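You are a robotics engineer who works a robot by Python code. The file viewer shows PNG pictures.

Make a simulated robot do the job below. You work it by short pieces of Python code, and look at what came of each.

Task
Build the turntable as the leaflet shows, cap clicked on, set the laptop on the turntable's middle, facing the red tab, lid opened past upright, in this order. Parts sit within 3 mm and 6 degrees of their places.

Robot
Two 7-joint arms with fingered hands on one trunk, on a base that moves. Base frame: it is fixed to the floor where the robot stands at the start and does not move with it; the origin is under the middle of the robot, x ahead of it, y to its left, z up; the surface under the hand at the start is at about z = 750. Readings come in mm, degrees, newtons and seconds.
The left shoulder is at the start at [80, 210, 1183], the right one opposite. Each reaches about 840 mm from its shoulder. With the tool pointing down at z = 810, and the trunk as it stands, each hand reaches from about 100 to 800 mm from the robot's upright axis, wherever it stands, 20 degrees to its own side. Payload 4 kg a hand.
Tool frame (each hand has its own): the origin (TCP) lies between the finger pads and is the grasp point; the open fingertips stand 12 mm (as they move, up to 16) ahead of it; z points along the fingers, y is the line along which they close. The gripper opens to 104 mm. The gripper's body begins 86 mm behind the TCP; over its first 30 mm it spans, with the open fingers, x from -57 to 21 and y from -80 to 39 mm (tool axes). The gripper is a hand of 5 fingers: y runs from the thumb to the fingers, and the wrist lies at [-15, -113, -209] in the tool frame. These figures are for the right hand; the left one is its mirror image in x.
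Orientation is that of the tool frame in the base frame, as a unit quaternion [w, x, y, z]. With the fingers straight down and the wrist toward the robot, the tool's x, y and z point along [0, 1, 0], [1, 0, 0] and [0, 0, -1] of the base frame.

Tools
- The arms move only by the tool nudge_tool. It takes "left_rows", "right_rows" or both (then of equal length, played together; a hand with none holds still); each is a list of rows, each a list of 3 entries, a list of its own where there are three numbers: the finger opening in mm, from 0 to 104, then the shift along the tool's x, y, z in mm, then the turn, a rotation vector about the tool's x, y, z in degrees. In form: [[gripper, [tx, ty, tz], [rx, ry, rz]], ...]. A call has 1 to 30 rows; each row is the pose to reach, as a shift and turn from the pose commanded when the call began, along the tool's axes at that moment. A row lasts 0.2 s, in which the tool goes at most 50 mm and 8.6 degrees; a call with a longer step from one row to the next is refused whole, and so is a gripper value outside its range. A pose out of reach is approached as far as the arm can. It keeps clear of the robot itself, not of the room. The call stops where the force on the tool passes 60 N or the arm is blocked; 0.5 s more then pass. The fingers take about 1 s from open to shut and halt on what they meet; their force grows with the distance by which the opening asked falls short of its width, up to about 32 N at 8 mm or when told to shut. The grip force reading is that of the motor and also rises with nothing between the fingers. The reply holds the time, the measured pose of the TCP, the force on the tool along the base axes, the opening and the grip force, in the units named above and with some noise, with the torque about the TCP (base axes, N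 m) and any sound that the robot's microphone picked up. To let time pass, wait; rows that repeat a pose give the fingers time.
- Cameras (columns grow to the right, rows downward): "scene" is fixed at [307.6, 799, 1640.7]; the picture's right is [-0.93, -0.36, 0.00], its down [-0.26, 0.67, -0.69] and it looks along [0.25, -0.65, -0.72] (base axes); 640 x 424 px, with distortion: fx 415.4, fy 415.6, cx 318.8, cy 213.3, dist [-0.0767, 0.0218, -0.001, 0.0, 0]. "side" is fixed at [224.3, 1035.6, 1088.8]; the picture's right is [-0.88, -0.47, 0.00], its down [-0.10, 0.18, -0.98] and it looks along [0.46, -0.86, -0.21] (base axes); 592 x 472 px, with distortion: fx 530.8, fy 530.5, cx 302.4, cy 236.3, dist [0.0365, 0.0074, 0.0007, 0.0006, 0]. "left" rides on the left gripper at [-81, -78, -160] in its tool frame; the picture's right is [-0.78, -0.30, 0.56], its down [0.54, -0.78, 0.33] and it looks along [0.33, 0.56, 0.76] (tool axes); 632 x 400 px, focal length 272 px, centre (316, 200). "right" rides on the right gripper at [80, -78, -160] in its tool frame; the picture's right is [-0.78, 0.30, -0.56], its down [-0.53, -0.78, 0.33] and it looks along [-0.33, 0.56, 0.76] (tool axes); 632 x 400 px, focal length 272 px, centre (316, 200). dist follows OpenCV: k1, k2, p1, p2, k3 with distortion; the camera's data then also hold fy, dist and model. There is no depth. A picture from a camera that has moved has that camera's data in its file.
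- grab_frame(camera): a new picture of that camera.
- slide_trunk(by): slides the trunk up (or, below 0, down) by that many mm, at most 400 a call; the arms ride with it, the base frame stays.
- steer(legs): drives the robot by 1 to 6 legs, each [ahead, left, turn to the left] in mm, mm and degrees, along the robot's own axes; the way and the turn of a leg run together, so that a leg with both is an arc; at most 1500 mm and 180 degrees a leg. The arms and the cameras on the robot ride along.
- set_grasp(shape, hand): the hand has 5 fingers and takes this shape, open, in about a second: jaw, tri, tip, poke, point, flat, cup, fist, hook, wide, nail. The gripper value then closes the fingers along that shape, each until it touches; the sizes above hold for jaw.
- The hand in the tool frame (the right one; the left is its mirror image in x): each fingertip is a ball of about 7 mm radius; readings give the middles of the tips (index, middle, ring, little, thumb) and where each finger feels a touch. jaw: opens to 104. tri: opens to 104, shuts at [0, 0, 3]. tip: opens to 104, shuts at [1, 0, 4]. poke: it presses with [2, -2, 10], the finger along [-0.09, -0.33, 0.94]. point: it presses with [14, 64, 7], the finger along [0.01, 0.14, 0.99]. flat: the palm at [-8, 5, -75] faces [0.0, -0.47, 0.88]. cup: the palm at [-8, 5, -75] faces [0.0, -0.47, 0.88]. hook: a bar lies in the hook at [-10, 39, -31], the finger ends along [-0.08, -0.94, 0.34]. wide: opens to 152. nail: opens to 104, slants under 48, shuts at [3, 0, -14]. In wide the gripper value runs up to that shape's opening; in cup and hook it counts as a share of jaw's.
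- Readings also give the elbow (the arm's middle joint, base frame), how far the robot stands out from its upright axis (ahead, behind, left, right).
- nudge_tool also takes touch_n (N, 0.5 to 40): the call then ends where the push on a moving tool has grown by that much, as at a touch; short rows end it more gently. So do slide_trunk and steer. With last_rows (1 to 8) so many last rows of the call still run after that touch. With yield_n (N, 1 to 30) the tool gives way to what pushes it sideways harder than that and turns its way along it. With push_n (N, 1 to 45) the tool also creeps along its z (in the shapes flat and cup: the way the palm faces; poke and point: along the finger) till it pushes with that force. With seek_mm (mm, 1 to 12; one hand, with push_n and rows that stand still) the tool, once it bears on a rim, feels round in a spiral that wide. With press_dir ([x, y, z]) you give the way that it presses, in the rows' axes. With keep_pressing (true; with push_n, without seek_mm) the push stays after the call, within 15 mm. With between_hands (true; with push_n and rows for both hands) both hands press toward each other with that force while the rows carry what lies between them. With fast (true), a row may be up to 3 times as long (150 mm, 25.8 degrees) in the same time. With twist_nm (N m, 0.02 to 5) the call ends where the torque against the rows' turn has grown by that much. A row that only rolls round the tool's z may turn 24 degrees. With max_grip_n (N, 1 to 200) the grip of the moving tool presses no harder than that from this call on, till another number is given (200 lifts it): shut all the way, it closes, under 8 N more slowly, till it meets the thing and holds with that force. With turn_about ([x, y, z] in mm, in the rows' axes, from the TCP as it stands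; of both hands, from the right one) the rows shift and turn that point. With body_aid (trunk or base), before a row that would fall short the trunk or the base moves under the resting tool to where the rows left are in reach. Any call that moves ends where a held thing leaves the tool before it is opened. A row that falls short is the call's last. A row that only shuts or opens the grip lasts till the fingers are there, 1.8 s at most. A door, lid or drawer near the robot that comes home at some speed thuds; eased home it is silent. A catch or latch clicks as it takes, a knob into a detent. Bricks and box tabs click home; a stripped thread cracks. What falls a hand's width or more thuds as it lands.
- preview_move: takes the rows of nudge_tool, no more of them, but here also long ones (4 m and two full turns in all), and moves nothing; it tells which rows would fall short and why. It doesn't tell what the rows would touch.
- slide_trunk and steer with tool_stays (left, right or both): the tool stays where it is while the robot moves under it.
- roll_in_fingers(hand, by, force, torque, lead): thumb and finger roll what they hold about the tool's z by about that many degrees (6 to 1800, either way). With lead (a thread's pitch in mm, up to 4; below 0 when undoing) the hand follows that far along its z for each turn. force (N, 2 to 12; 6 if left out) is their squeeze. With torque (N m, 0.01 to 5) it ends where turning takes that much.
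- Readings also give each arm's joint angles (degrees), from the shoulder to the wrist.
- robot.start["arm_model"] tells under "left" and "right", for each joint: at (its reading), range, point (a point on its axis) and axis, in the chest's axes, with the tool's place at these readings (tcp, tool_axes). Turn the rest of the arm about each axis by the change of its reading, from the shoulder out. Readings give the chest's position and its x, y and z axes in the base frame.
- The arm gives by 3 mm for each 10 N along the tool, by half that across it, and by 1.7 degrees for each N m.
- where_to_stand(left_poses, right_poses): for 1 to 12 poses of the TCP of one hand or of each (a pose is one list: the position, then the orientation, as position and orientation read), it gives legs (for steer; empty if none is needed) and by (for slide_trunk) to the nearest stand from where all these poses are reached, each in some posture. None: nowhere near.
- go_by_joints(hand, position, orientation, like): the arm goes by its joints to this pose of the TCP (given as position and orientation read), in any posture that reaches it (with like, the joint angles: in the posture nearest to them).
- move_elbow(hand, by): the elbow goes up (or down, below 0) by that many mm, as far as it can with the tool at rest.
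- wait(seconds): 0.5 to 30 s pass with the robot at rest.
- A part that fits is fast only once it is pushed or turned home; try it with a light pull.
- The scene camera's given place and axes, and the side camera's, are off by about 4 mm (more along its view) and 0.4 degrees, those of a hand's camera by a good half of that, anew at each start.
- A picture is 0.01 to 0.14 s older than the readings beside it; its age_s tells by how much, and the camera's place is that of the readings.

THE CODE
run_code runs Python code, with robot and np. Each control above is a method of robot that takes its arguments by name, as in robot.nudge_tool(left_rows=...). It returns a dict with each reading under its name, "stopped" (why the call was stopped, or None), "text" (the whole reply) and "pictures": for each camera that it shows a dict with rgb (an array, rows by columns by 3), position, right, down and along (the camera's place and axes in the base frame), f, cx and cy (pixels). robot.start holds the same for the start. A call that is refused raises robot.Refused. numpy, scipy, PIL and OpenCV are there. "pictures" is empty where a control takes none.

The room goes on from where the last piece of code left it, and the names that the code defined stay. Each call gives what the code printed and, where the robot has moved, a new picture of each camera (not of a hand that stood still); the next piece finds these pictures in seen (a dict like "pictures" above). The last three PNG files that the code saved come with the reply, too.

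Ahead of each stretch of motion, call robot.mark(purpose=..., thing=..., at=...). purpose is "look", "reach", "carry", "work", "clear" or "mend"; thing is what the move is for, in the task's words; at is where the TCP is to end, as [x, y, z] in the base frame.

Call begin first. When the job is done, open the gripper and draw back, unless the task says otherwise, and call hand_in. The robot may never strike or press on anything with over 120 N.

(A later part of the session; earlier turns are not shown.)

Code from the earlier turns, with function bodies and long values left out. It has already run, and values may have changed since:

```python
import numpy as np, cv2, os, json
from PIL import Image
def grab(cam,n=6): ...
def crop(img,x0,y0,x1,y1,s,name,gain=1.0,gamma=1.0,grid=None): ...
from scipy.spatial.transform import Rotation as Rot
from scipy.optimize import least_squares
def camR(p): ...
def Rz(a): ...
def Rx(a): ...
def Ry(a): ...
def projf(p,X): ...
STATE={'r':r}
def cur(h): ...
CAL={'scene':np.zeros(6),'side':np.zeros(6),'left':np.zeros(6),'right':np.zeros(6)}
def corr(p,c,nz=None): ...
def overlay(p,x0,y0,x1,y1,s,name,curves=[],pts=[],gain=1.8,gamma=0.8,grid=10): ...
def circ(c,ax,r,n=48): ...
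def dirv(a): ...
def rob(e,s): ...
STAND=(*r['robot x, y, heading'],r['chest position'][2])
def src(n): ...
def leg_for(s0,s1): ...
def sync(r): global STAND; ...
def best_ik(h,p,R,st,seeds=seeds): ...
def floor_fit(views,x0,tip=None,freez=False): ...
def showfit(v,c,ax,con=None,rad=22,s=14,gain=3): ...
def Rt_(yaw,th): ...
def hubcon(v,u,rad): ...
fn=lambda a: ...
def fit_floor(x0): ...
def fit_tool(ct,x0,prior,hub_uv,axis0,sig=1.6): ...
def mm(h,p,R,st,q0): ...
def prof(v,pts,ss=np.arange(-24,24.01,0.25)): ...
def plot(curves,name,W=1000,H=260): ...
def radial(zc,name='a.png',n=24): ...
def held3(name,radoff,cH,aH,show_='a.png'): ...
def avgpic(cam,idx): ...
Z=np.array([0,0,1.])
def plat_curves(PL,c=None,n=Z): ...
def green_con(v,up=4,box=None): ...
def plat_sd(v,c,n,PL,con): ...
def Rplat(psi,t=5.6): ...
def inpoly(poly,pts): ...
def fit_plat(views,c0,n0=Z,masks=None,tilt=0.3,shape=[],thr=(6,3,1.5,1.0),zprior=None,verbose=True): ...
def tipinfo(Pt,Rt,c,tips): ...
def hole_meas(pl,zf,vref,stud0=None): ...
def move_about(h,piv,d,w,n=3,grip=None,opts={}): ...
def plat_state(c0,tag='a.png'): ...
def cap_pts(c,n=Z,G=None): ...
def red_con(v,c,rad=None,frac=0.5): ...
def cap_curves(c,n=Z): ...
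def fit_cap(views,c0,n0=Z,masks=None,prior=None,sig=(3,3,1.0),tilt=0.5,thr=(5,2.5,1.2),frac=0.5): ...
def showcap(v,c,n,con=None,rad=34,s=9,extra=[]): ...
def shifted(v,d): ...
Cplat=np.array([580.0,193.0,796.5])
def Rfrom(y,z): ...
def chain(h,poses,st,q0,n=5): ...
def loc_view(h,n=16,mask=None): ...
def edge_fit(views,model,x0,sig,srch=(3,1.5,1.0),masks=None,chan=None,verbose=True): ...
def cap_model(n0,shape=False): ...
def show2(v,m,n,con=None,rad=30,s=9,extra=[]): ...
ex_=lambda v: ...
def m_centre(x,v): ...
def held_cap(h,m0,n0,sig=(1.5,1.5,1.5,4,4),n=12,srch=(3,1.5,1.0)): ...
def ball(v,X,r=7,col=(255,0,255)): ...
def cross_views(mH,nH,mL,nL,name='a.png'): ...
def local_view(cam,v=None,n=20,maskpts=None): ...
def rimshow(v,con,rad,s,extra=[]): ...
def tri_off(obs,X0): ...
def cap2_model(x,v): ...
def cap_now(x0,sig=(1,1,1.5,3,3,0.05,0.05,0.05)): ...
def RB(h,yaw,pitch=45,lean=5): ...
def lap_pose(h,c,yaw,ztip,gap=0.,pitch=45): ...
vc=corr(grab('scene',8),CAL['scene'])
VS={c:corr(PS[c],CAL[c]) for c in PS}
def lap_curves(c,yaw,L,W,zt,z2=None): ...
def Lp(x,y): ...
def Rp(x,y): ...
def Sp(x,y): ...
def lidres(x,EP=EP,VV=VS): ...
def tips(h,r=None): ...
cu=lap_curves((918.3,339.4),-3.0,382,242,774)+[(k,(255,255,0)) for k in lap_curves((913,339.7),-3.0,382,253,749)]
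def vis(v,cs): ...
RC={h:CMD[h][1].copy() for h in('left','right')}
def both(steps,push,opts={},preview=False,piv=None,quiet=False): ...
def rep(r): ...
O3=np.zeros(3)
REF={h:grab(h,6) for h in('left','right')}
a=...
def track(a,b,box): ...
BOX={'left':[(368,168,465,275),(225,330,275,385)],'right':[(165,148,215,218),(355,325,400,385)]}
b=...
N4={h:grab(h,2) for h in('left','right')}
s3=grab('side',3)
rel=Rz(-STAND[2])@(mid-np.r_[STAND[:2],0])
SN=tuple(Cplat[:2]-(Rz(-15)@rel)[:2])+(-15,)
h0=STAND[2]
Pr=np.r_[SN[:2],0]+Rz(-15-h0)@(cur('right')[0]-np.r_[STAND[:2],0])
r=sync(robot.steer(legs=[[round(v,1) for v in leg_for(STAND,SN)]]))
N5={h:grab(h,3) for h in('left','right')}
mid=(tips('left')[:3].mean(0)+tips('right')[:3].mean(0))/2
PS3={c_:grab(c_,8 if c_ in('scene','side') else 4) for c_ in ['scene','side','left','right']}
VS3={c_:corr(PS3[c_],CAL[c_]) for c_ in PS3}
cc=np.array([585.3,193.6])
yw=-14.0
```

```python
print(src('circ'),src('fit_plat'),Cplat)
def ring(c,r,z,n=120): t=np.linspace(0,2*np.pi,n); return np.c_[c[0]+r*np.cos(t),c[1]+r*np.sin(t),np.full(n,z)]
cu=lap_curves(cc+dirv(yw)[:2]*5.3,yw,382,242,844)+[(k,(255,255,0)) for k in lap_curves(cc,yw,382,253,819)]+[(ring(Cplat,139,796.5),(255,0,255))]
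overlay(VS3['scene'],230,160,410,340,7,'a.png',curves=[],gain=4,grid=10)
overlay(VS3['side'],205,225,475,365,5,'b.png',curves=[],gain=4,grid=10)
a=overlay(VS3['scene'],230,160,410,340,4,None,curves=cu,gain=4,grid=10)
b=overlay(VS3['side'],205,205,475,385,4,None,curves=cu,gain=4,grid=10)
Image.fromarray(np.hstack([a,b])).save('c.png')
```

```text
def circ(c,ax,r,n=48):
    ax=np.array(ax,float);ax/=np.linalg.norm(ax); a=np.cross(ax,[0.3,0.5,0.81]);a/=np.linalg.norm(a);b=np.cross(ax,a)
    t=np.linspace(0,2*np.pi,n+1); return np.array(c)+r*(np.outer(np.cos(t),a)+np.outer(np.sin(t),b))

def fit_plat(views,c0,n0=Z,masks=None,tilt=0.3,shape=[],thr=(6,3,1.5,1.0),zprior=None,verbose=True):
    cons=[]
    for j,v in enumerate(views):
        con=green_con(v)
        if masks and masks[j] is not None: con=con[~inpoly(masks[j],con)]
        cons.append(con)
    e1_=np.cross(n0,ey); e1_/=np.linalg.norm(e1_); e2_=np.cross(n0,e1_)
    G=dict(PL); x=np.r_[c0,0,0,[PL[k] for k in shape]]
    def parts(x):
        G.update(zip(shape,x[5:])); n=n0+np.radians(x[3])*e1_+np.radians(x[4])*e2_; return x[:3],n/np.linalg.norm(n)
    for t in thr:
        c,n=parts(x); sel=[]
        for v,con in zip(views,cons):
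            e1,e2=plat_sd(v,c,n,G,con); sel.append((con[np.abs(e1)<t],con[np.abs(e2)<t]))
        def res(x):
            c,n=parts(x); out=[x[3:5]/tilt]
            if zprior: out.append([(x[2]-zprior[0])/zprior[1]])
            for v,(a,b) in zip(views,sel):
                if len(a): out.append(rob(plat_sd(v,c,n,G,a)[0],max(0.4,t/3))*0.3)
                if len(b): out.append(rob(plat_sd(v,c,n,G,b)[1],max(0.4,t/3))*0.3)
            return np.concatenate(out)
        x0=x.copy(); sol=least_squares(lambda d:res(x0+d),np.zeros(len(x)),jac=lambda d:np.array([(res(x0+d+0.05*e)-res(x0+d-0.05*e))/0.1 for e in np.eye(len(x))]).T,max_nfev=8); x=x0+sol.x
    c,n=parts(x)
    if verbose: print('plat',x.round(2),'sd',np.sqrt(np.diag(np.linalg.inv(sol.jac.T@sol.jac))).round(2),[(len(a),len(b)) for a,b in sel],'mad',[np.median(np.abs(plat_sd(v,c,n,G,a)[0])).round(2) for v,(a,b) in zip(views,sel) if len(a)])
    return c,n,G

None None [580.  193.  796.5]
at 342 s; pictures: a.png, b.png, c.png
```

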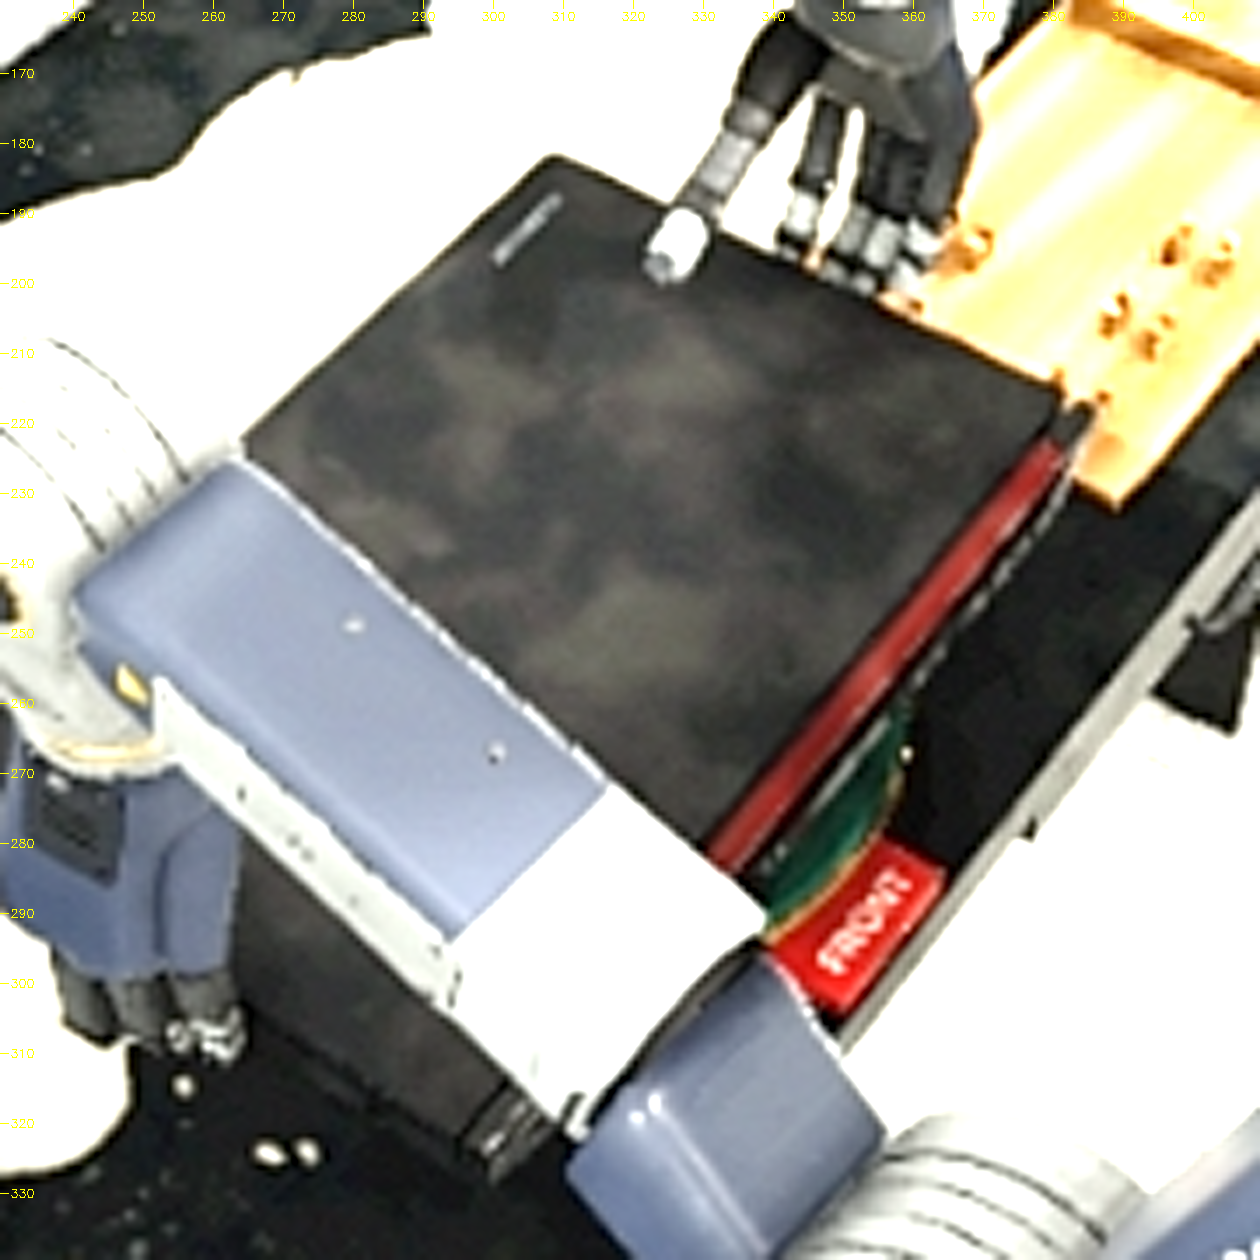

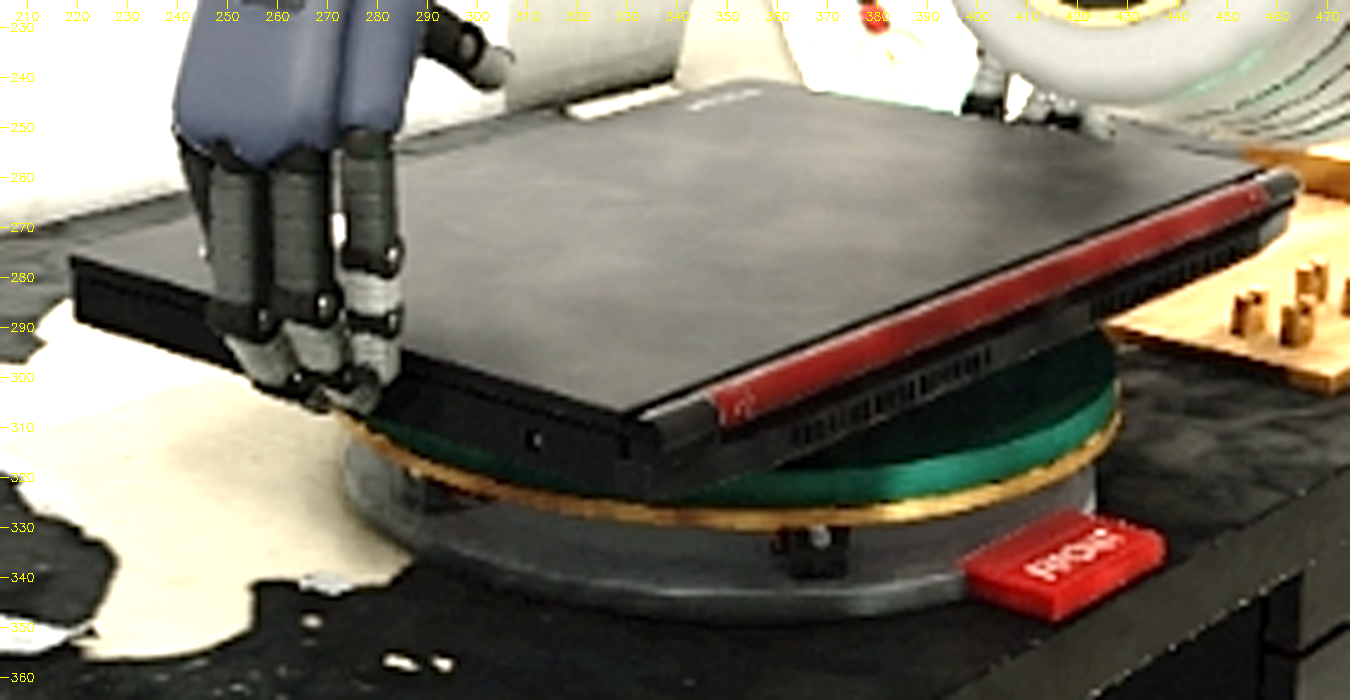

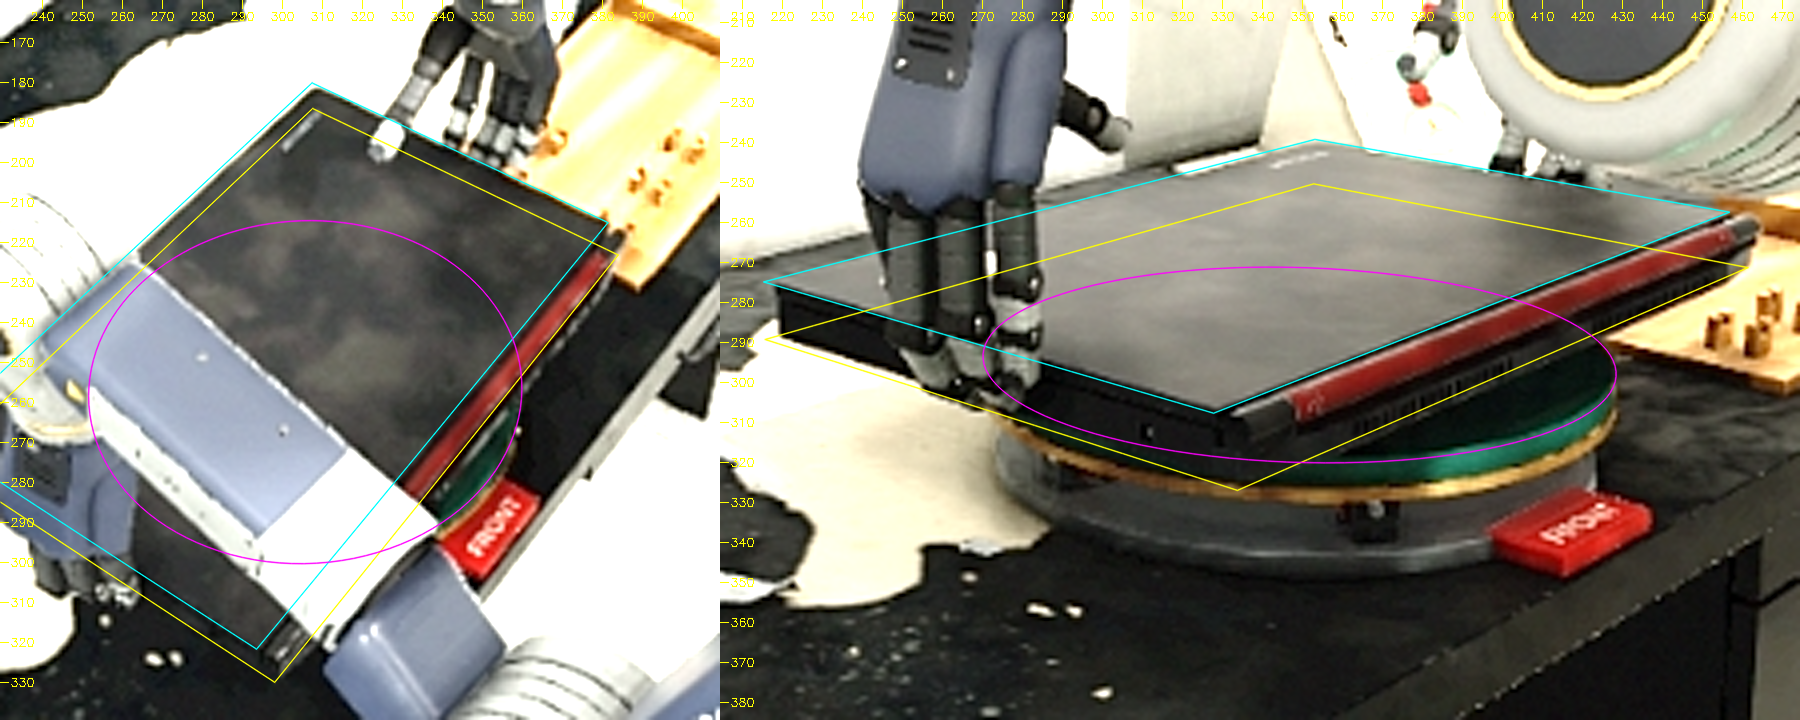

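```python
from scipy.ndimage import map_coordinates
# laptop frame: origin at the lid-top front edge's middle; a forward, b left, z up
DIM=dict(L=382.,Wl=242.,D=255.,H=24.,ba=249.,bz=-6.5,br=6.5)
def lapR(x): return Rz(x[3])@Ry(x[4])@Rx(x[5])
def lap_edge(name,x,G,v,ts):
    R=lapR(x); O=np.array(x[:3]); L=G['L']/2; ts=np.array(ts,float); n=len(ts); o=np.ones(n)
    if name=='front': P=np.c_[0*o,ts,0*o]; T=[0,1,0]
    elif name=='frontb': P=np.c_[0*o,ts,-G['H']*o]; T=[0,1,0]
    elif name=='rear': P=np.c_[-G['Wl']*o,ts,0*o]; T=[0,1,0]
    elif name=='rearb': P=np.c_[-G['D']*o,ts,-G['H']*o]; T=[0,1,0]
    elif name in('left','right'): P=np.c_[-ts,(L if name=='left' else -L)*o,0*o]; T=[1,0,0]
    elif name in('leftb','rightb'): P=np.c_[-ts,(L if name=='leftb' else -L)*o,-G['H']*o]; T=[1,0,0]
    elif name in('bar+','bar-'):
        cam=R.T@(np.array(v['position'])-O); d=np.array([cam[0]+G['ba'],cam[2]-G['bz']]); dist=np.linalg.norm(d); al=np.arccos(G['br']/dist); th=np.arctan2(d[1],d[0])+(al if name=='bar+' else -al)
        P=np.c_[(-G['ba']+G['br']*np.cos(th))*o,ts,(G['bz']+G['br']*np.sin(th))*o]; T=[0,1,0]
    return P@R.T+O,np.tile(R@np.array(T,float),(n,1))
def find_edge(v,P,T,s,mode='any'):
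    u=projf(v,P); t=projf(v,P+T*0.2)-u; t/=np.linalg.norm(t,axis=1)[:,None]; nn=np.c_[t[:,1],-t[:,0]]
    ss=np.arange(-s-0.5,s+0.51,0.1); I=0
    img=np.maximum(v['rgb'],0)
    for dt in(-1.5,-0.5,0.5,1.5):
        Q=u[:,None]+ss[None,:,None]*nn[:,None]+dt*t[:,None]
        I=I+np.stack([map_coordinates(img[...,i],[Q[...,1],Q[...,0]],order=3,mode='nearest') for i in range(3)],-1)/4
    if mode=='red': I=(I[...,0]-(I[...,1]+I[...,2])/2)[...,None]
    if mode=='green': I=(I[...,1]-I[...,0])[...,None]
    g=np.linalg.norm(I[:,10:]-I[:,:-10],axis=-1); k=g.argmax(1); off=ss[5:-5][k]; st=g.max(1)
    ok=(k>0)&(k<g.shape[1]-1)&(st>2.5)&(u[:,0]>3)&(u[:,1]>3)&(u[:,0]<img.shape[1]-3)&(u[:,1]<img.shape[0]-3)
    return ok,u+off[:,None]*nn,nn
def lap_fit(items,x0,G0,free=[],srch=(3,1.5,1.0),sigx=(20,20,20,5,2,2),nuis={},verbose=True):
    """items: list of (view, [(edge,t0,t1,mode,weight)]); nuis: view index -> sigma of its shift"""
    G=dict(G0); ni=list(nuis); x=np.r_[x0,[G0[k] for k in free],np.zeros(6*len(ni))]; xi=x.copy()
    sig=np.r_[sigx,[5]*len(free),np.concatenate([[nuis[j]]*3+[0.3]*3 for j in ni]) if ni else []]
    def parts(x):
        G.update(zip(free,x[6:6+len(free)])); vs=[]
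        for j,(v,_) in enumerate(items):
            if j in ni:
                d=x[6+len(free)+6*ni.index(j):][:6]; q=dict(v); q['position']=np.array(v['position'])+d[:3]; q['right'],q['down'],q['along']=camR(v)@Rot.from_rotvec(d[3:],degrees=True).as_matrix().T; vs.append(q)
            else: vs.append(v)
        return vs
    for s in srch:
        vs=parts(x); M=[]
        for j,(v,(_,es)) in enumerate(zip(vs,items)):
            for e,t0,t1,mode,w in es:
                ts=np.linspace(t0,t1,max(3,int(abs(t1-t0)/10))); P,T=lap_edge(e,x,G,v,ts); ok,q,nn=find_edge(v,P,T,s,mode)
                if ok.sum(): M.append((j,e,ts[ok],q[ok],nn[ok],w))
        def res(x,raw=False):
            vs=parts(x); out=[]
            for j,e,ts,q,nn,w in M:
                d=((projf(vs[j],lap_edge(e,x,G,vs[j],ts)[0])-q)*nn).sum(1); out.append(d if raw else rob(d,max(0.3,s/4))*w)
            return out if raw else np.concatenate([(x-xi)/sig]+out)
        xx=x.copy(); sol=least_squares(lambda d:res(xx+d),np.zeros(len(x)),jac=lambda d:np.array([(res(xx+d+0.02*e)-res(xx+d-0.02*e))/0.04 for e in np.eye(len(x))]).T,max_nfev=10); x=xx+sol.x
    vs=parts(x)
    if verbose:
        sd=np.sqrt(np.diag(np.linalg.inv(sol.jac.T@sol.jac)))
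        print('pose',x[:6].round(2),'sd',sd[:6].round(2),{k:(round(G[k],1),round(sd[6+i],1)) for i,k in enumerate(free)},'nuis',x[6+len(free):].round(1))
        print([(m[0],m[1],len(d),round(float(np.median(d)),2),round(float(np.std(d)),2)) for m,d in zip(M,res(x,True))])
    return x[:6],dict(G),vs
def lap_draw(x,G,v):
    out=[]
    for e in('front','rear','rearb','frontb','bar+','bar-'): out.append((lap_edge(e,x,G,v,np.linspace(-G['L']/2,G['L']/2,40))[0],(0,255,255) if e in('front','rear') else (255,255,0) if e[0]!='b' else (0,255,0)))
    for e in('left','right'): out.append((lap_edge(e,x,G,v,np.linspace(0,G['Wl'],30))[0],(0,255,255))); out.append((lap_edge(e+'b',x,G,v,np.linspace(0,G['D'],30))[0],(255,255,0)))
    return vis(v,out)
E_side=[('front',130,175,'any',.6),('front',-175,-20,'any',.4),('right',20,95,'any',1),('left',15,60,'any',.6),('left',170,230,'any',.6),('rear',-170,170,'any',.5),('leftb',15,75,'any',1),('rearb',-170,-90,'any',1),('rearb',-60,120,'green',.7),('bar+',-140,140,'red',.4),('bar-',-140,140,'red',.4)]
E_scene=[('front',-175,0,'any',1),('right',15,50,'any',1),('right',175,230,'any',1),('left',170,235,'any',.4),('rear',-160,50,'any',.5),('bar+',-140,45,'red',.5),('bar-',-140,45,'red',.5)]
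E_L=[('front',-150,170,'any',.6),('left',20,95,'any',.6),('bar+',20,110,'red',.4),('bar-',20,110,'red',.4)]
E_R=[('front',-175,170,'any',.6),('right',20,95,'any',.6),('bar+',-110,0,'red',.4),('bar-',-110,0,'red',.4)]
x0=np.r_[cc+dirv(yw)[:2]*125,843.5,yw,0,0]
IT=[(VS3['side'],E_side),(VS3['scene'],E_scene),(VS3['left'],E_L),(VS3['right'],E_R)]
xl,GL,vs=lap_fit(IT,x0,DIM,free=list(DIM),nuis={2:2.5,3:2.5})
a=overlay(vs[1],230,160,410,340,4,None,curves=lap_draw(xl,GL,vs[1]),gain=4,grid=10)
b=overlay(vs[0],205,205,475,385,4,None,curves=lap_draw(xl,GL,vs[0]),gain=4,grid=10)
Image.fromarray(np.hstack([a,b])).save('c.png')
overlay(vs[2],200,100,632,400,3,'l.png',curves=lap_draw(xl,GL,vs[2]),gain=3,grid=20); overlay(vs[3],0,100,432,400,3,'r.png',curves=lap_draw(xl,GL,vs[3]),gain=3,grid=20)
print('centre',xl[:3]+lapR(xl)@[-GL['D']/2,0,-GL['H']])
```

```text
pose [705.67 163.26 844.21 -14.02   0.18   0.26] sd [0.25 0.54 0.27 0.1  0.08 0.06] {'L': (np.float64(382.3), np.float64(0.8)), 'Wl': (np.float64(246.4), np.float64(0.4)), 'D': (np.float64(258.8), np.float64(0.8)), 'H': (np.float64(23.6), np.float64(0.3)), 'ba': (np.float64(250.7), np.float64(0.4)), 'bz': (np.float64(-5.0), np.float64(0.4)), 'br': (np.float64(5.3), np.float64(0.1))} nuis [ 0.9  0.5  6.2  0.   0.2 -0.1 -1.  -1.6  1.3 -0.1  0.1  0.1]
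[(0, 'front', 4, -0.1, 0.3), (0, 'front', 14, 0.02, 0.15), (0, 'right', 7, -0.09, 0.07), (0, 'left', 4, 0.0, 0.04), (0, 'left', 6, -0.02, 0.09), (0, 'rear', 34, 0.01, 0.08), (0, 'leftb', 6, 0.01, 0.08), (0, 'rearb', 7, -0.06, 0.22), (0, 'rearb', 2, 0.19, 0.05), (0, 'bar+', 28, 0.11, 0.28), (0, 'bar-', 28, -0.02, 0.14), (1, 'front', 17, 0.0, 0.04), (1, 'right', 3, 0.18, 0.05), (1, 'right', 5, -0.03, 0.15), (1, 'left', 6, 0.0, 0.24), (1, 'rear', 21, 0.01, 0.13), (1, 'bar+', 18, -0.18, 0.15), (1, 'bar-', 18, 0.0, 0.07), (2, 'front', 25, -0.01, 0.07), (2, 'left', 7, -0.01, 0.28), (2, 'bar+', 8, 0.18, 0.31), (3, 'front', 24, 0.01, 0.12), (3, 'right', 6, -0.01, 0.09), (3, 'bar+', 8, 0.04, 0.11)]
centre [580.09 194.74 820.96]
at 342 s; pictures: c.png, l.png, r.png
```

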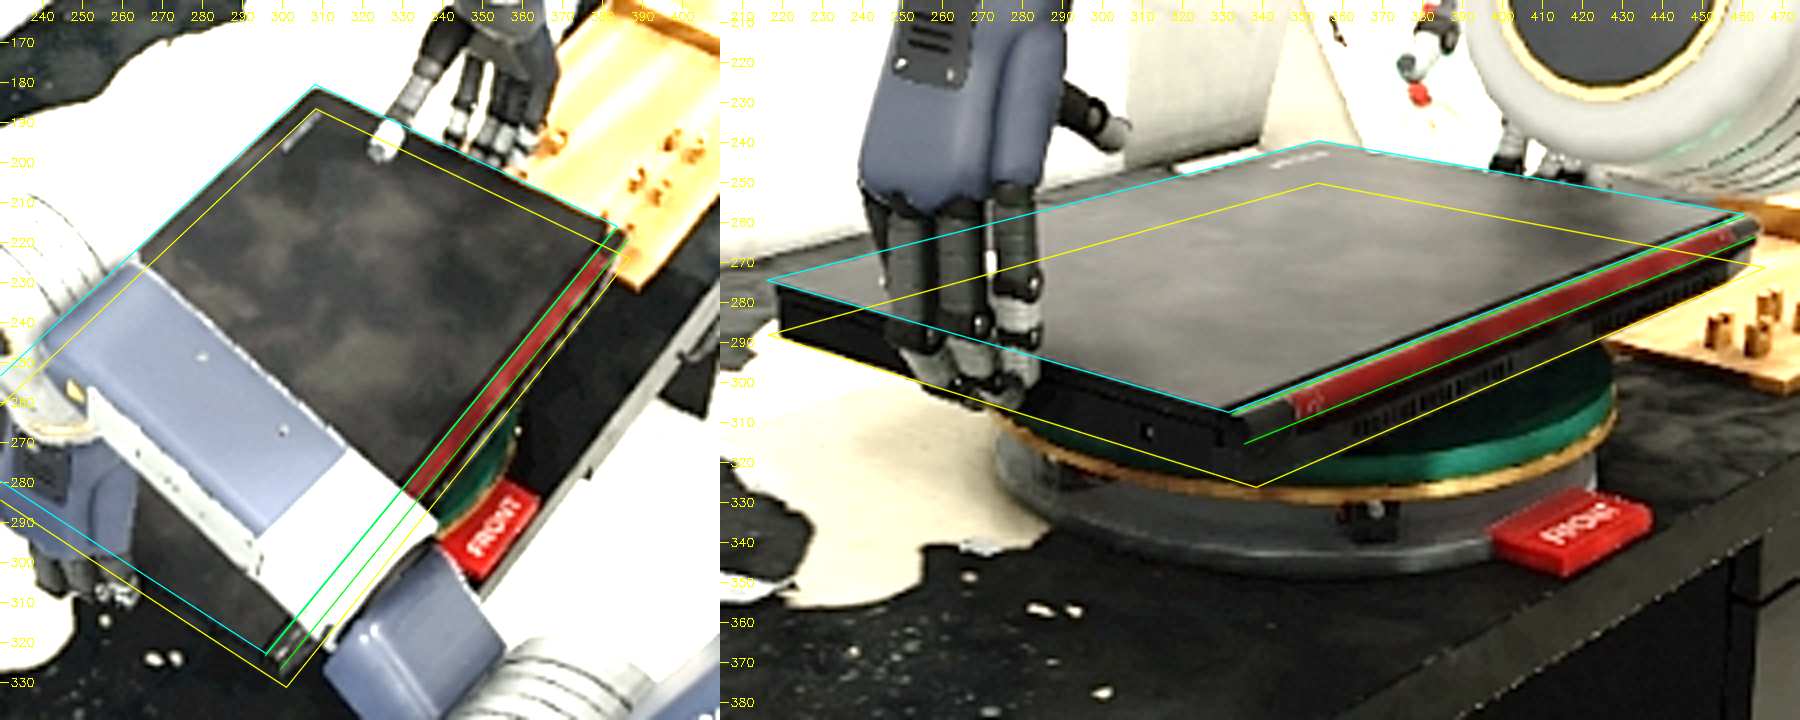

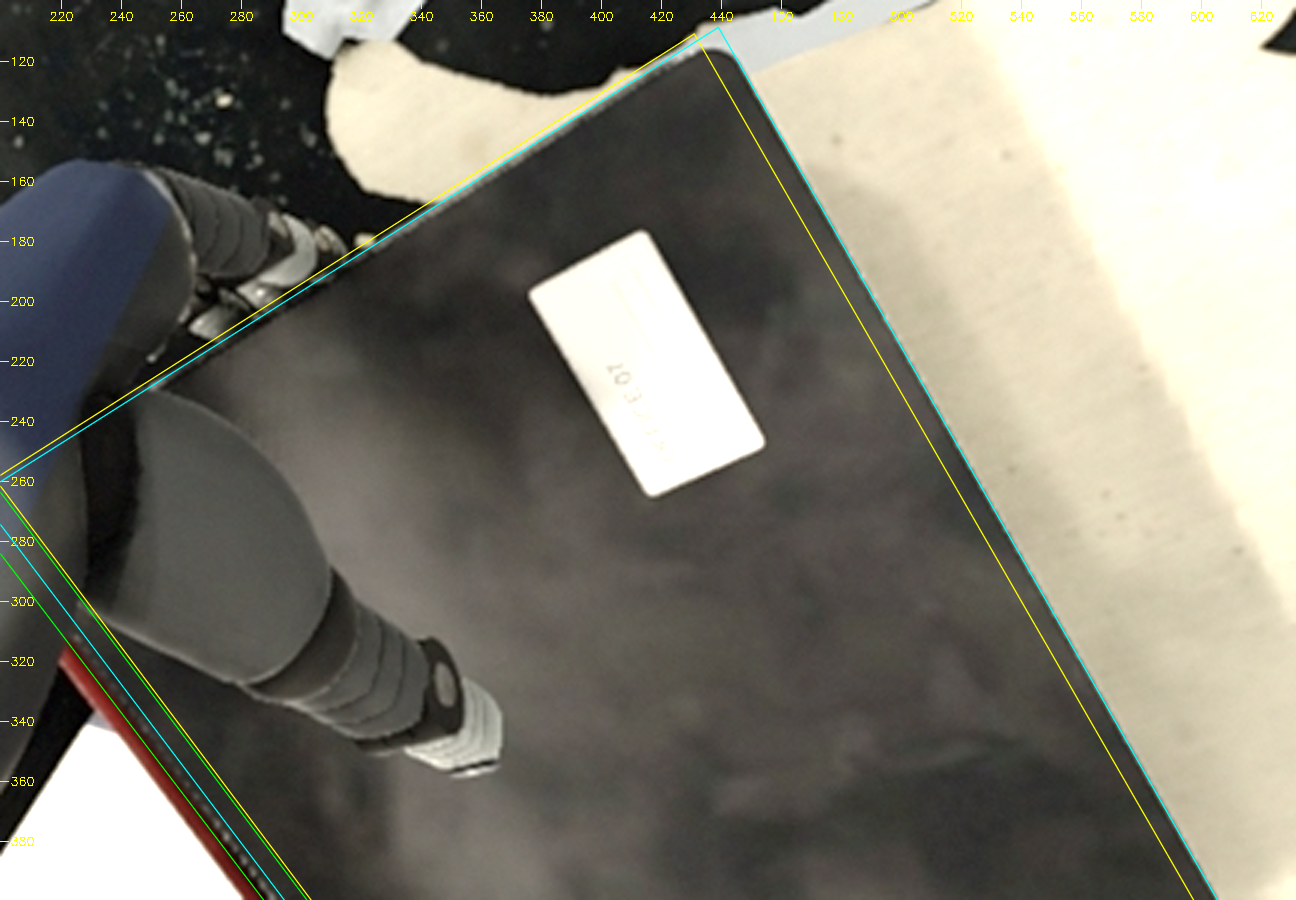

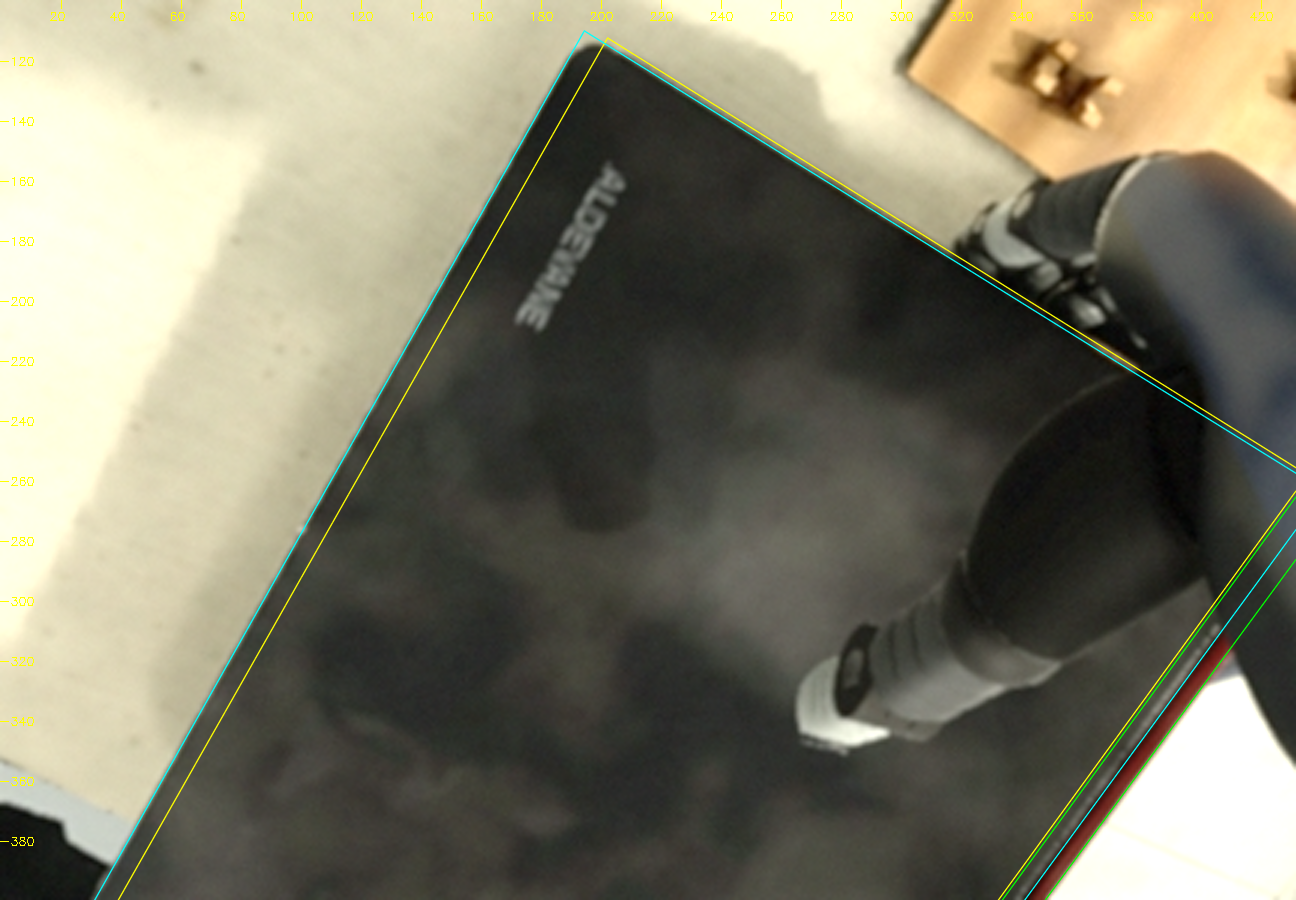

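```python
cands=[]
for k,v in list(globals().items()):
    if isinstance(v,dict):
        if 'rgb' in v and np.shape(v['rgb'])[:2]==(424,640): cands.append((k,v))
        else:
            for k2,v2 in v.items():
                if isinstance(v2,dict) and 'rgb' in v2 and np.shape(v2['rgb'])[:2]==(424,640): cands.append((k+'.'+str(k2),v2))
def ngreen(v):
    I=np.asarray(v['rgb'],float)[210:310,245:365]; return int(((I[...,1]>1.5*I[...,0])&(I[...,1]>30)).sum())
print([(k,ngreen(v)) for k,v in cands])
fit_plat([VS['side']],Cplat,tilt=0.05,zprior=(796.5,0.05))
E_side=[('front',130,175,'any',.6),('front',-175,-20,'any',.4),('right',20,95,'any',1),('left',15,60,'any',.3),('left',170,230,'any',.3),('leftb',15,75,'any',1),('rearb',-170,-90,'any',1),('bar-',-140,140,'red',.3)]
E_scene=[('front',-175,0,'any',1),('right',15,50,'any',1),('right',175,230,'any',1),('left',170,235,'any',.2),('bar-',-140,45,'red',.3)]
E_L=[('front',-150,170,'any',.6),('leftb',20,95,'any',.4),('bar+',20,110,'any',.4)]
E_R=[('front',-175,170,'any',.6),('rightb',20,95,'any',.4),('bar+',-110,0,'any',.4)]
IT=[(VS3['side'],E_side),(VS3['scene'],E_scene),(VS3['left'],E_L),(VS3['right'],E_R)]
xl,GL,vs=lap_fit(IT,xl,dict(GL,br=6.2,bz=-6.5,ba=251.),free=['L','D','H','ba','bz'],nuis={2:2.,3:2.})
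cen=xl[:3]+lapR(xl)@[-GL['D']/2,0,-GL['H']]; print('centre',cen,'offset a,b',Rz(-xl[3])@(cen-Cplat))
```

```text
[('seen.scene', 0), ('G0.scene', 0), ('S', 0), ('cams.S', 0), ('G1.scene', 0), ('S5', 0), ('Gs.scene', 0), ('VS3.scene', 0), ('vc', 4008), ('c0_.p', 0), ('vc0', 0), ('vcA', 0), ('PS.scene', 0), ('VS.scene', 0), ('PS3.scene', 0)]
plat [580.88 190.82 796.5    0.01  -0.01] sd [0.44 0.53 0.05 0.05 0.05] [(158, 37)] mad [np.float64(0.14)]
pose [705.63 162.48 844.04 -14.04   0.08   0.21] sd [0.33 0.75 0.31 0.13 0.17 0.08] {'L': (np.float64(381.6), np.float64(1.1)), 'D': (np.float64(258.0), np.float64(1.5)), 'H': (np.float64(23.8), np.float64(0.5)), 'ba': (np.float64(251.0), np.float64(0.6)), 'bz': (np.float64(-5.4), np.float64(0.8))} nuis [ 1.3  0.5  1.8  0.1  0.  -0.1 -0.2  0.   0.9  0.   0.1  0.1]
[(0, 'front', 4, -0.01, 0.27), (0, 'front', 14, -0.0, 0.14), (0, 'right', 7, -0.02, 0.06), (0, 'left', 4, -0.08, 0.04), (0, 'left', 6, 0.11, 0.05), (0, 'leftb', 6, -0.01, 0.07), (0, 'rearb', 7, -0.07, 0.17), (0, 'bar-', 28, 0.08, 0.14), (1, 'front', 17, -0.01, 0.04), (1, 'right', 3, 0.1, 0.05), (1, 'right', 5, -0.03, 0.15), (1, 'left', 6, -0.36, 0.23), (1, 'bar-', 18, -0.16, 0.07), (2, 'front', 24, 0.01, 0.07), (2, 'leftb', 7, -0.03, 0.36), (2, 'bar+', 7, -0.01, 0.13), (3, 'front', 24, 0.0, 0.09), (3, 'bar+', 8, -0.0, 0.03)]
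centre [580.45 193.87 820.43] offset a,b [ 0.23  0.95 23.93]
at 342 s; pictures: none, as the robot has not moved
```

```python
cp,_,_=fit_plat([VS['side'],vc],Cplat,tilt=0.05)
cp2,_,_=fit_plat([vc],Cplat,tilt=0.05,zprior=(796.5,0.05))
a_=dirv(-14); b_=dirv(76)
d=-a_*0.2-b_*1.4-Z*16
robot.mark(purpose='carry',thing='laptop',at=[float(v) for v in (cur('right')[0]+d).round(0)])
r=both([(d*f,O3) for f in(0.15,0.4,0.7,0.92,1,1)],34)
def lap_measure(x0,n=6,hands=True):
    P={c_:grab(c_,n if c_ in('scene','side') else 3) for c_ in ['scene','side']+(['left','right'] if hands else [])}
    V={c_:corr(P[c_],CAL[c_]) for c_ in P}
    it=[(V['side'],E_side),(V['scene'],E_scene)]+([(V['left'],E_L),(V['right'],E_R)] if hands else [])
    x,_,vs=lap_fit(it,x0,GL,nuis={2:2.,3:2.} if hands else {})
    cen=x[:3]+lapR(x)@[-GL['D']/2,0,-GL['H']]; print('centre',cen,'offset a,b,z',Rz(-x[3])@(cen-Cplat))
    return x,V
xl2,V4=lap_measure(xl+np.r_[d,0,0,0])
```

```text
plat [579.95 191.45 796.8    0.     0.  ] sd [0.42 0.56 0.3  0.05 0.05] [(157, 37), (94, 26)] mad [np.float64(0.16), np.float64(0.3)]
plat [579.41 191.14 796.5   -0.01   0.01] sd [0.48 0.45 0.05 0.05 0.05] [(94, 26)] mad [np.float64(0.19)]
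t 343.6 stopped None base [35.4, 291.6, -14.8] chest [40.5, 293.0, 1258.1]
  left {'position': [629.9, 338.3, 858.2], 'orientation': [-0.006, 0.098, 0.928, -0.359], 'wrist_force': [7.9, 32.7, -11.9], 'wrist_torque': [0.94, -0.4, -0.59], 'gripper_width': 99.1, 'grasp_force': 0.1, 'fingertips': [[-5.9, 60.8, 2.4], [10.8, 61.2, 3.1], [28.1, 60.1, -0.4], [43.7, 56.5, -18.7], [0.5, -60.0, 2.3]], 'joint angles': [20.2, 38.2, -26.5, 67.2, 20.9, -97.4, 99.2], 'elbow': [331.6, 500.1, 1010.6]}
  right {'position': [555.0, 41.1, 858.7], 'orientation': [-0.35, 0.923, -0.135, 0.082], 'wrist_force': [-8.7, -33.5, -12.2], 'wrist_torque': [-1.05, 0.11, 0.32], 'gripper_width': 95.0, 'grasp_force': 0.1, 'fingertips': [[5.3, 59.4, 2.1], [-11.1, 62.2, 2.3], [-27.7, 60.2, 0.3], [-43.3, 57.2, -18.9], [0.3, -59.2, 1.6]], 'joint angles': [0.8, 37.4, -11.2, 65.4, 11.1, -97.6, 103.3], 'elbow': [216.8, 22.5, 1007.4]}
  ["left joints allow a turn about the tool's z of: [170.0, -60.0]", "right joints allow a turn about the tool's z of: [60.0, -180.0]"]
  left_touch: [[-7.4, 55.5, 5.0], [11.2, 58.2, 5.9], [27.6, 57.0, 3.0], -, -]
  right_touch: [[6.4, 57.4, 5.1], [-10.7, 59.4, 5.9], [-28.4, 55.8, 1.5], -, -]
left tips [[646.3, 379.6, 816.2], [629.9, 382.5, 814.4], [613.1, 387.2, 816.7]] rot vs cmd [ 3.1  -0.44 -0.1 ]
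right tips [[549.2, -1.9, 817.7], [533.1, 1.3, 814.8], [517.2, 6.5, 816.6]] rot vs cmd [-2.83  1.19 -0.54]
sum F [ -0.8  -0.8 -24.1]
pose [705.08 160.37 827.29 -14.01   0.26   0.25] sd [0.21 0.49 0.23 0.1  0.06 0.04] {} nuis [ 0.8 -0.7  1.7 -0.1  0.  -0.   1.  -0.1  0.8 -0.  -0.   0.2]
[(0, 'front', 3, 0.01, 0.13), (0, 'front', 15, 0.03, 0.16), (0, 'right', 6, 0.01, 0.18), (0, 'left', 4, -0.11, 0.04), (0, 'left', 6, 0.07, 0.06), (0, 'leftb', 6, -0.02, 0.04), (0, 'rearb', 6, -0.04, 0.23), (0, 'bar-', 28, 0.01, 0.13), (1, 'front', 17, 0.01, 0.04), (1, 'right', 3, -0.01, 0.0), (1, 'right', 5, 0.09, 0.08), (1, 'left', 6, -0.48, 0.1), (1, 'bar-', 18, -0.0, 0.06), (2, 'front', 24, 0.0, 0.15), (2, 'leftb', 7, 0.04, 0.28), (2, 'bar+', 7, -0.0, 0.18), (3, 'front', 23, 0.03, 0.17), (3, 'rightb', 2, 0.01, 0.05), (3, 'bar+', 9, -0.0, 0.13)]
centre [579.82 191.73 804.1 ] offset a,b,z [ 0.13 -1.27  7.6 ]
at 345 s; pictures: scene, right, left, side
```

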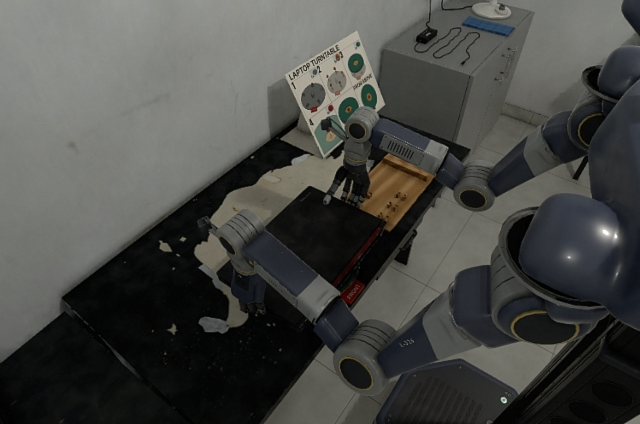

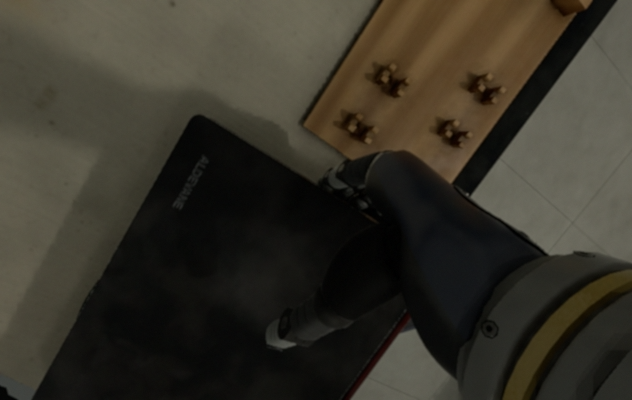

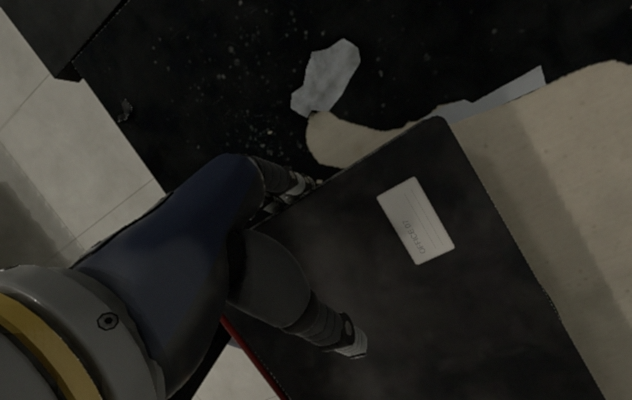

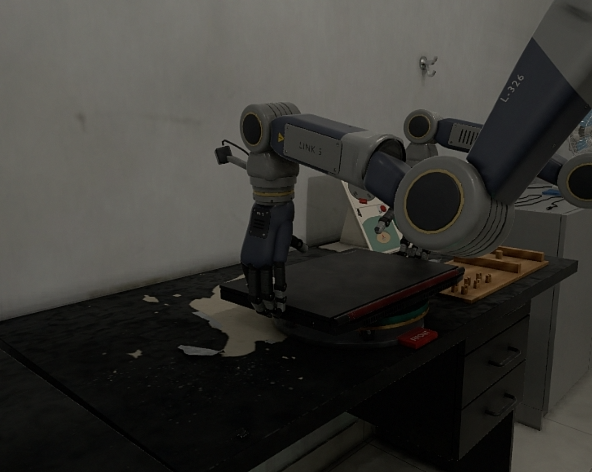

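```python
d=b_*0.4-Z*11.0
robot.mark(purpose='carry',thing='laptop',at=[float(v) for v in (cur('right')[0]+d*0.8).round(0)])
r=both([(d*f,O3) for f in(0.2,0.4,0.55,0.7,0.85,1,1,1)],32)
xl3,V5_=lap_measure(xl2+np.r_[0,0,-7,0,0,0])
```

```text
t 347.4 stopped None base [35.4, 291.6, -14.8] chest [40.0, 292.6, 1257.8]
  left {'position': [630.5, 339.5, 849.9], 'orientation': [-0.006, 0.098, 0.928, -0.36], 'wrist_force': [6.7, 30.5, -5.0], 'wrist_torque': [1.06, -0.34, -0.47], 'gripper_width': 99.1, 'grasp_force': 0.1, 'fingertips': [[-6.4, 60.3, 1.8], [11.3, 60.0, 3.0], [27.6, 59.6, 0.9], [43.7, 56.5, -18.7], [-0.4, -58.5, 2.5]], 'joint angles': [20.1, 37.9, -26.4, 65.8, 20.7, -95.9, 98.7], 'elbow': [334.1, 499.3, 1011.6]}
  right {'position': [554.2, 40.5, 849.5], 'orientation': [-0.349, 0.924, -0.136, 0.084], 'wrist_force': [-8.0, -30.5, -3.9], 'wrist_torque': [-1.15, 0.26, 0.25], 'gripper_width': 94.5, 'grasp_force': 0.0, 'fingertips': [[6.2, 58.6, 2.3], [-11.0, 60.1, 3.8], [-26.3, 58.4, 0.4], [-43.3, 57.2, -18.9], [0.3, -59.2, 1.6]], 'joint angles': [0.8, 37.1, -11.2, 64.2, 10.8, -96.0, 103.1], 'elbow': [216.6, 21.2, 1005.5]}
  ["left joints allow a turn about the tool's z of: [160.0, -60.0]", "right joints allow a turn about the tool's z of: [60.0, -170.0]"]
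  left_touch: [[-6.9, 56.0, 5.8], [10.9, 56.1, 5.5], [28.0, 55.6, 3.6], -, -]
  right_touch: [[6.4, 56.1, 4.7], [-11.5, 56.2, 6.0], [-26.7, 54.7, 1.7], -, -]
left tips [[647.3, 380.6, 808.6], [629.8, 382.9, 806.9], [613.9, 387.1, 807.7]] rot vs cmd [ 2.99 -0.43 -0.1 ]
right tips [[549.4, -2.2, 809.1], [533.1, 3.0, 805.9], [518.1, 6.9, 808.7]] rot vs cmd [-2.99  1.05 -0.72]
sum F [-1.3  0.  -8.9]
pose [704.9  161.88 821.91 -13.89  -0.01   0.01] sd [0.21 0.51 0.24 0.1  0.06 0.04] {} nuis [ 0.7 -0.1  2.2  0.   0.1 -0.2  0.  -0.   0.8  0.   0.   0.1]
[(0, 'front', 4, -0.05, 0.05), (0, 'front', 12, 0.07, 0.41), (0, 'right', 7, 0.02, 0.31), (0, 'left', 4, 0.0, 0.1), (0, 'left', 6, 0.1, 0.04), (0, 'leftb', 6, 0.0, 0.09), (0, 'rearb', 7, -0.0, 0.39), (0, 'bar-', 28, -0.01, 0.13), (1, 'front', 17, 0.0, 0.05), (1, 'right', 3, -0.0, 0.05), (1, 'right', 5, 0.0, 0.1), (1, 'left', 6, -0.3, 0.18), (1, 'bar-', 18, -0.01, 0.04), (2, 'front', 20, 0.02, 0.14), (2, 'leftb', 7, -0.02, 0.25), (2, 'bar+', 7, 0.01, 0.16), (3, 'front', 20, -0.0, 0.21), (3, 'bar+', 8, -0.01, 0.2)]
centre [579.66 192.85 798.11] offset a,b,z [-0.3  -0.23  1.61]
at 349 s; pictures: scene, right, left, side
```

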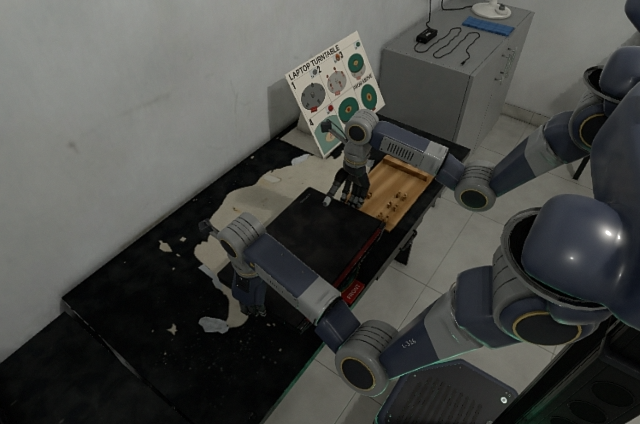

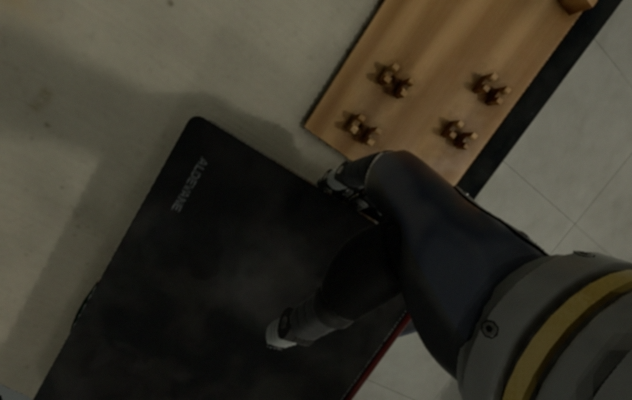

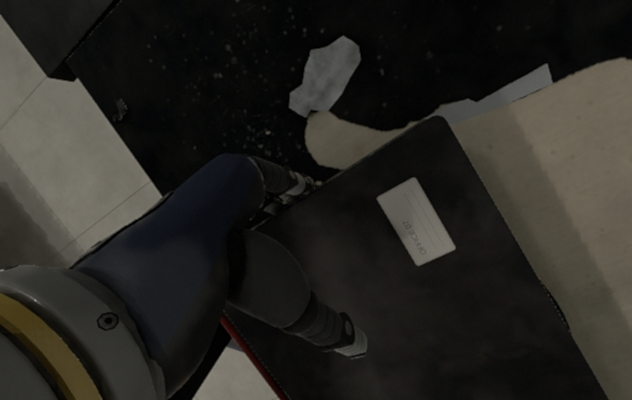

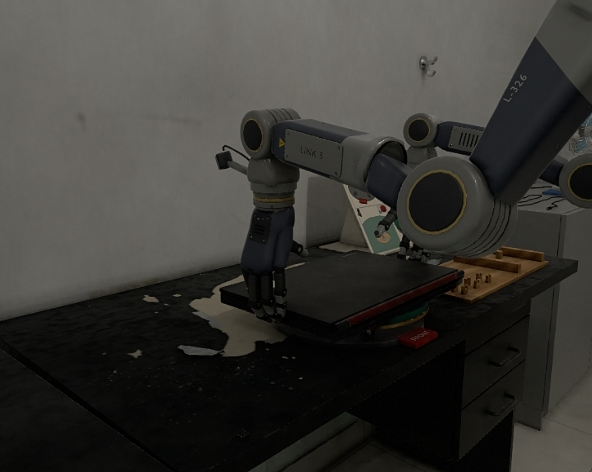

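```python
sync(STATE['r'])
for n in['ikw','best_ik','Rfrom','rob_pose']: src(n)
print(robot.start['arm_model']['right']['range'],robot.start['arm_model']['left']['range'])
crop(V5_['side']['rgb'],380,230,560,360,6,'s.png',gain=2.5,gamma=0.8,grid=10)
crop(V5_['right']['rgb'],290,0,600,180,4,'r.png',gain=2,gamma=0.8,grid=20)
```

```text
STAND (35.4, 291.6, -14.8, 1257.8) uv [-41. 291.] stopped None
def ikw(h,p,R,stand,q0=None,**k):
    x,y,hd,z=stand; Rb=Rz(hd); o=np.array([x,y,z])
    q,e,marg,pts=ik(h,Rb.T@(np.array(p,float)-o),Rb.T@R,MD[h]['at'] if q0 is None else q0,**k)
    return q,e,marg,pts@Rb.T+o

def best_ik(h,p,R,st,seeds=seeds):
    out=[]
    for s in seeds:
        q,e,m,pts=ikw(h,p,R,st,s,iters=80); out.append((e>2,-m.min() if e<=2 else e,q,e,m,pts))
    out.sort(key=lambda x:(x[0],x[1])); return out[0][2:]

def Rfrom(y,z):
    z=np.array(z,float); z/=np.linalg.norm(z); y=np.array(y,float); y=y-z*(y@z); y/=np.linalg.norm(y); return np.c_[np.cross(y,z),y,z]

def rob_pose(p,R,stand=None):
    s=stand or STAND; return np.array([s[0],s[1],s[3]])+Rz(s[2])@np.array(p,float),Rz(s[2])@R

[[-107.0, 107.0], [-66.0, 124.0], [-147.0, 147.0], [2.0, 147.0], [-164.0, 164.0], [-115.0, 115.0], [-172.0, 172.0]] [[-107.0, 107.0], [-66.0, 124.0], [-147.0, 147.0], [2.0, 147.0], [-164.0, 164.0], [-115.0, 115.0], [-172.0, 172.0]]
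at 349 s; pictures: s.png, r.png
```

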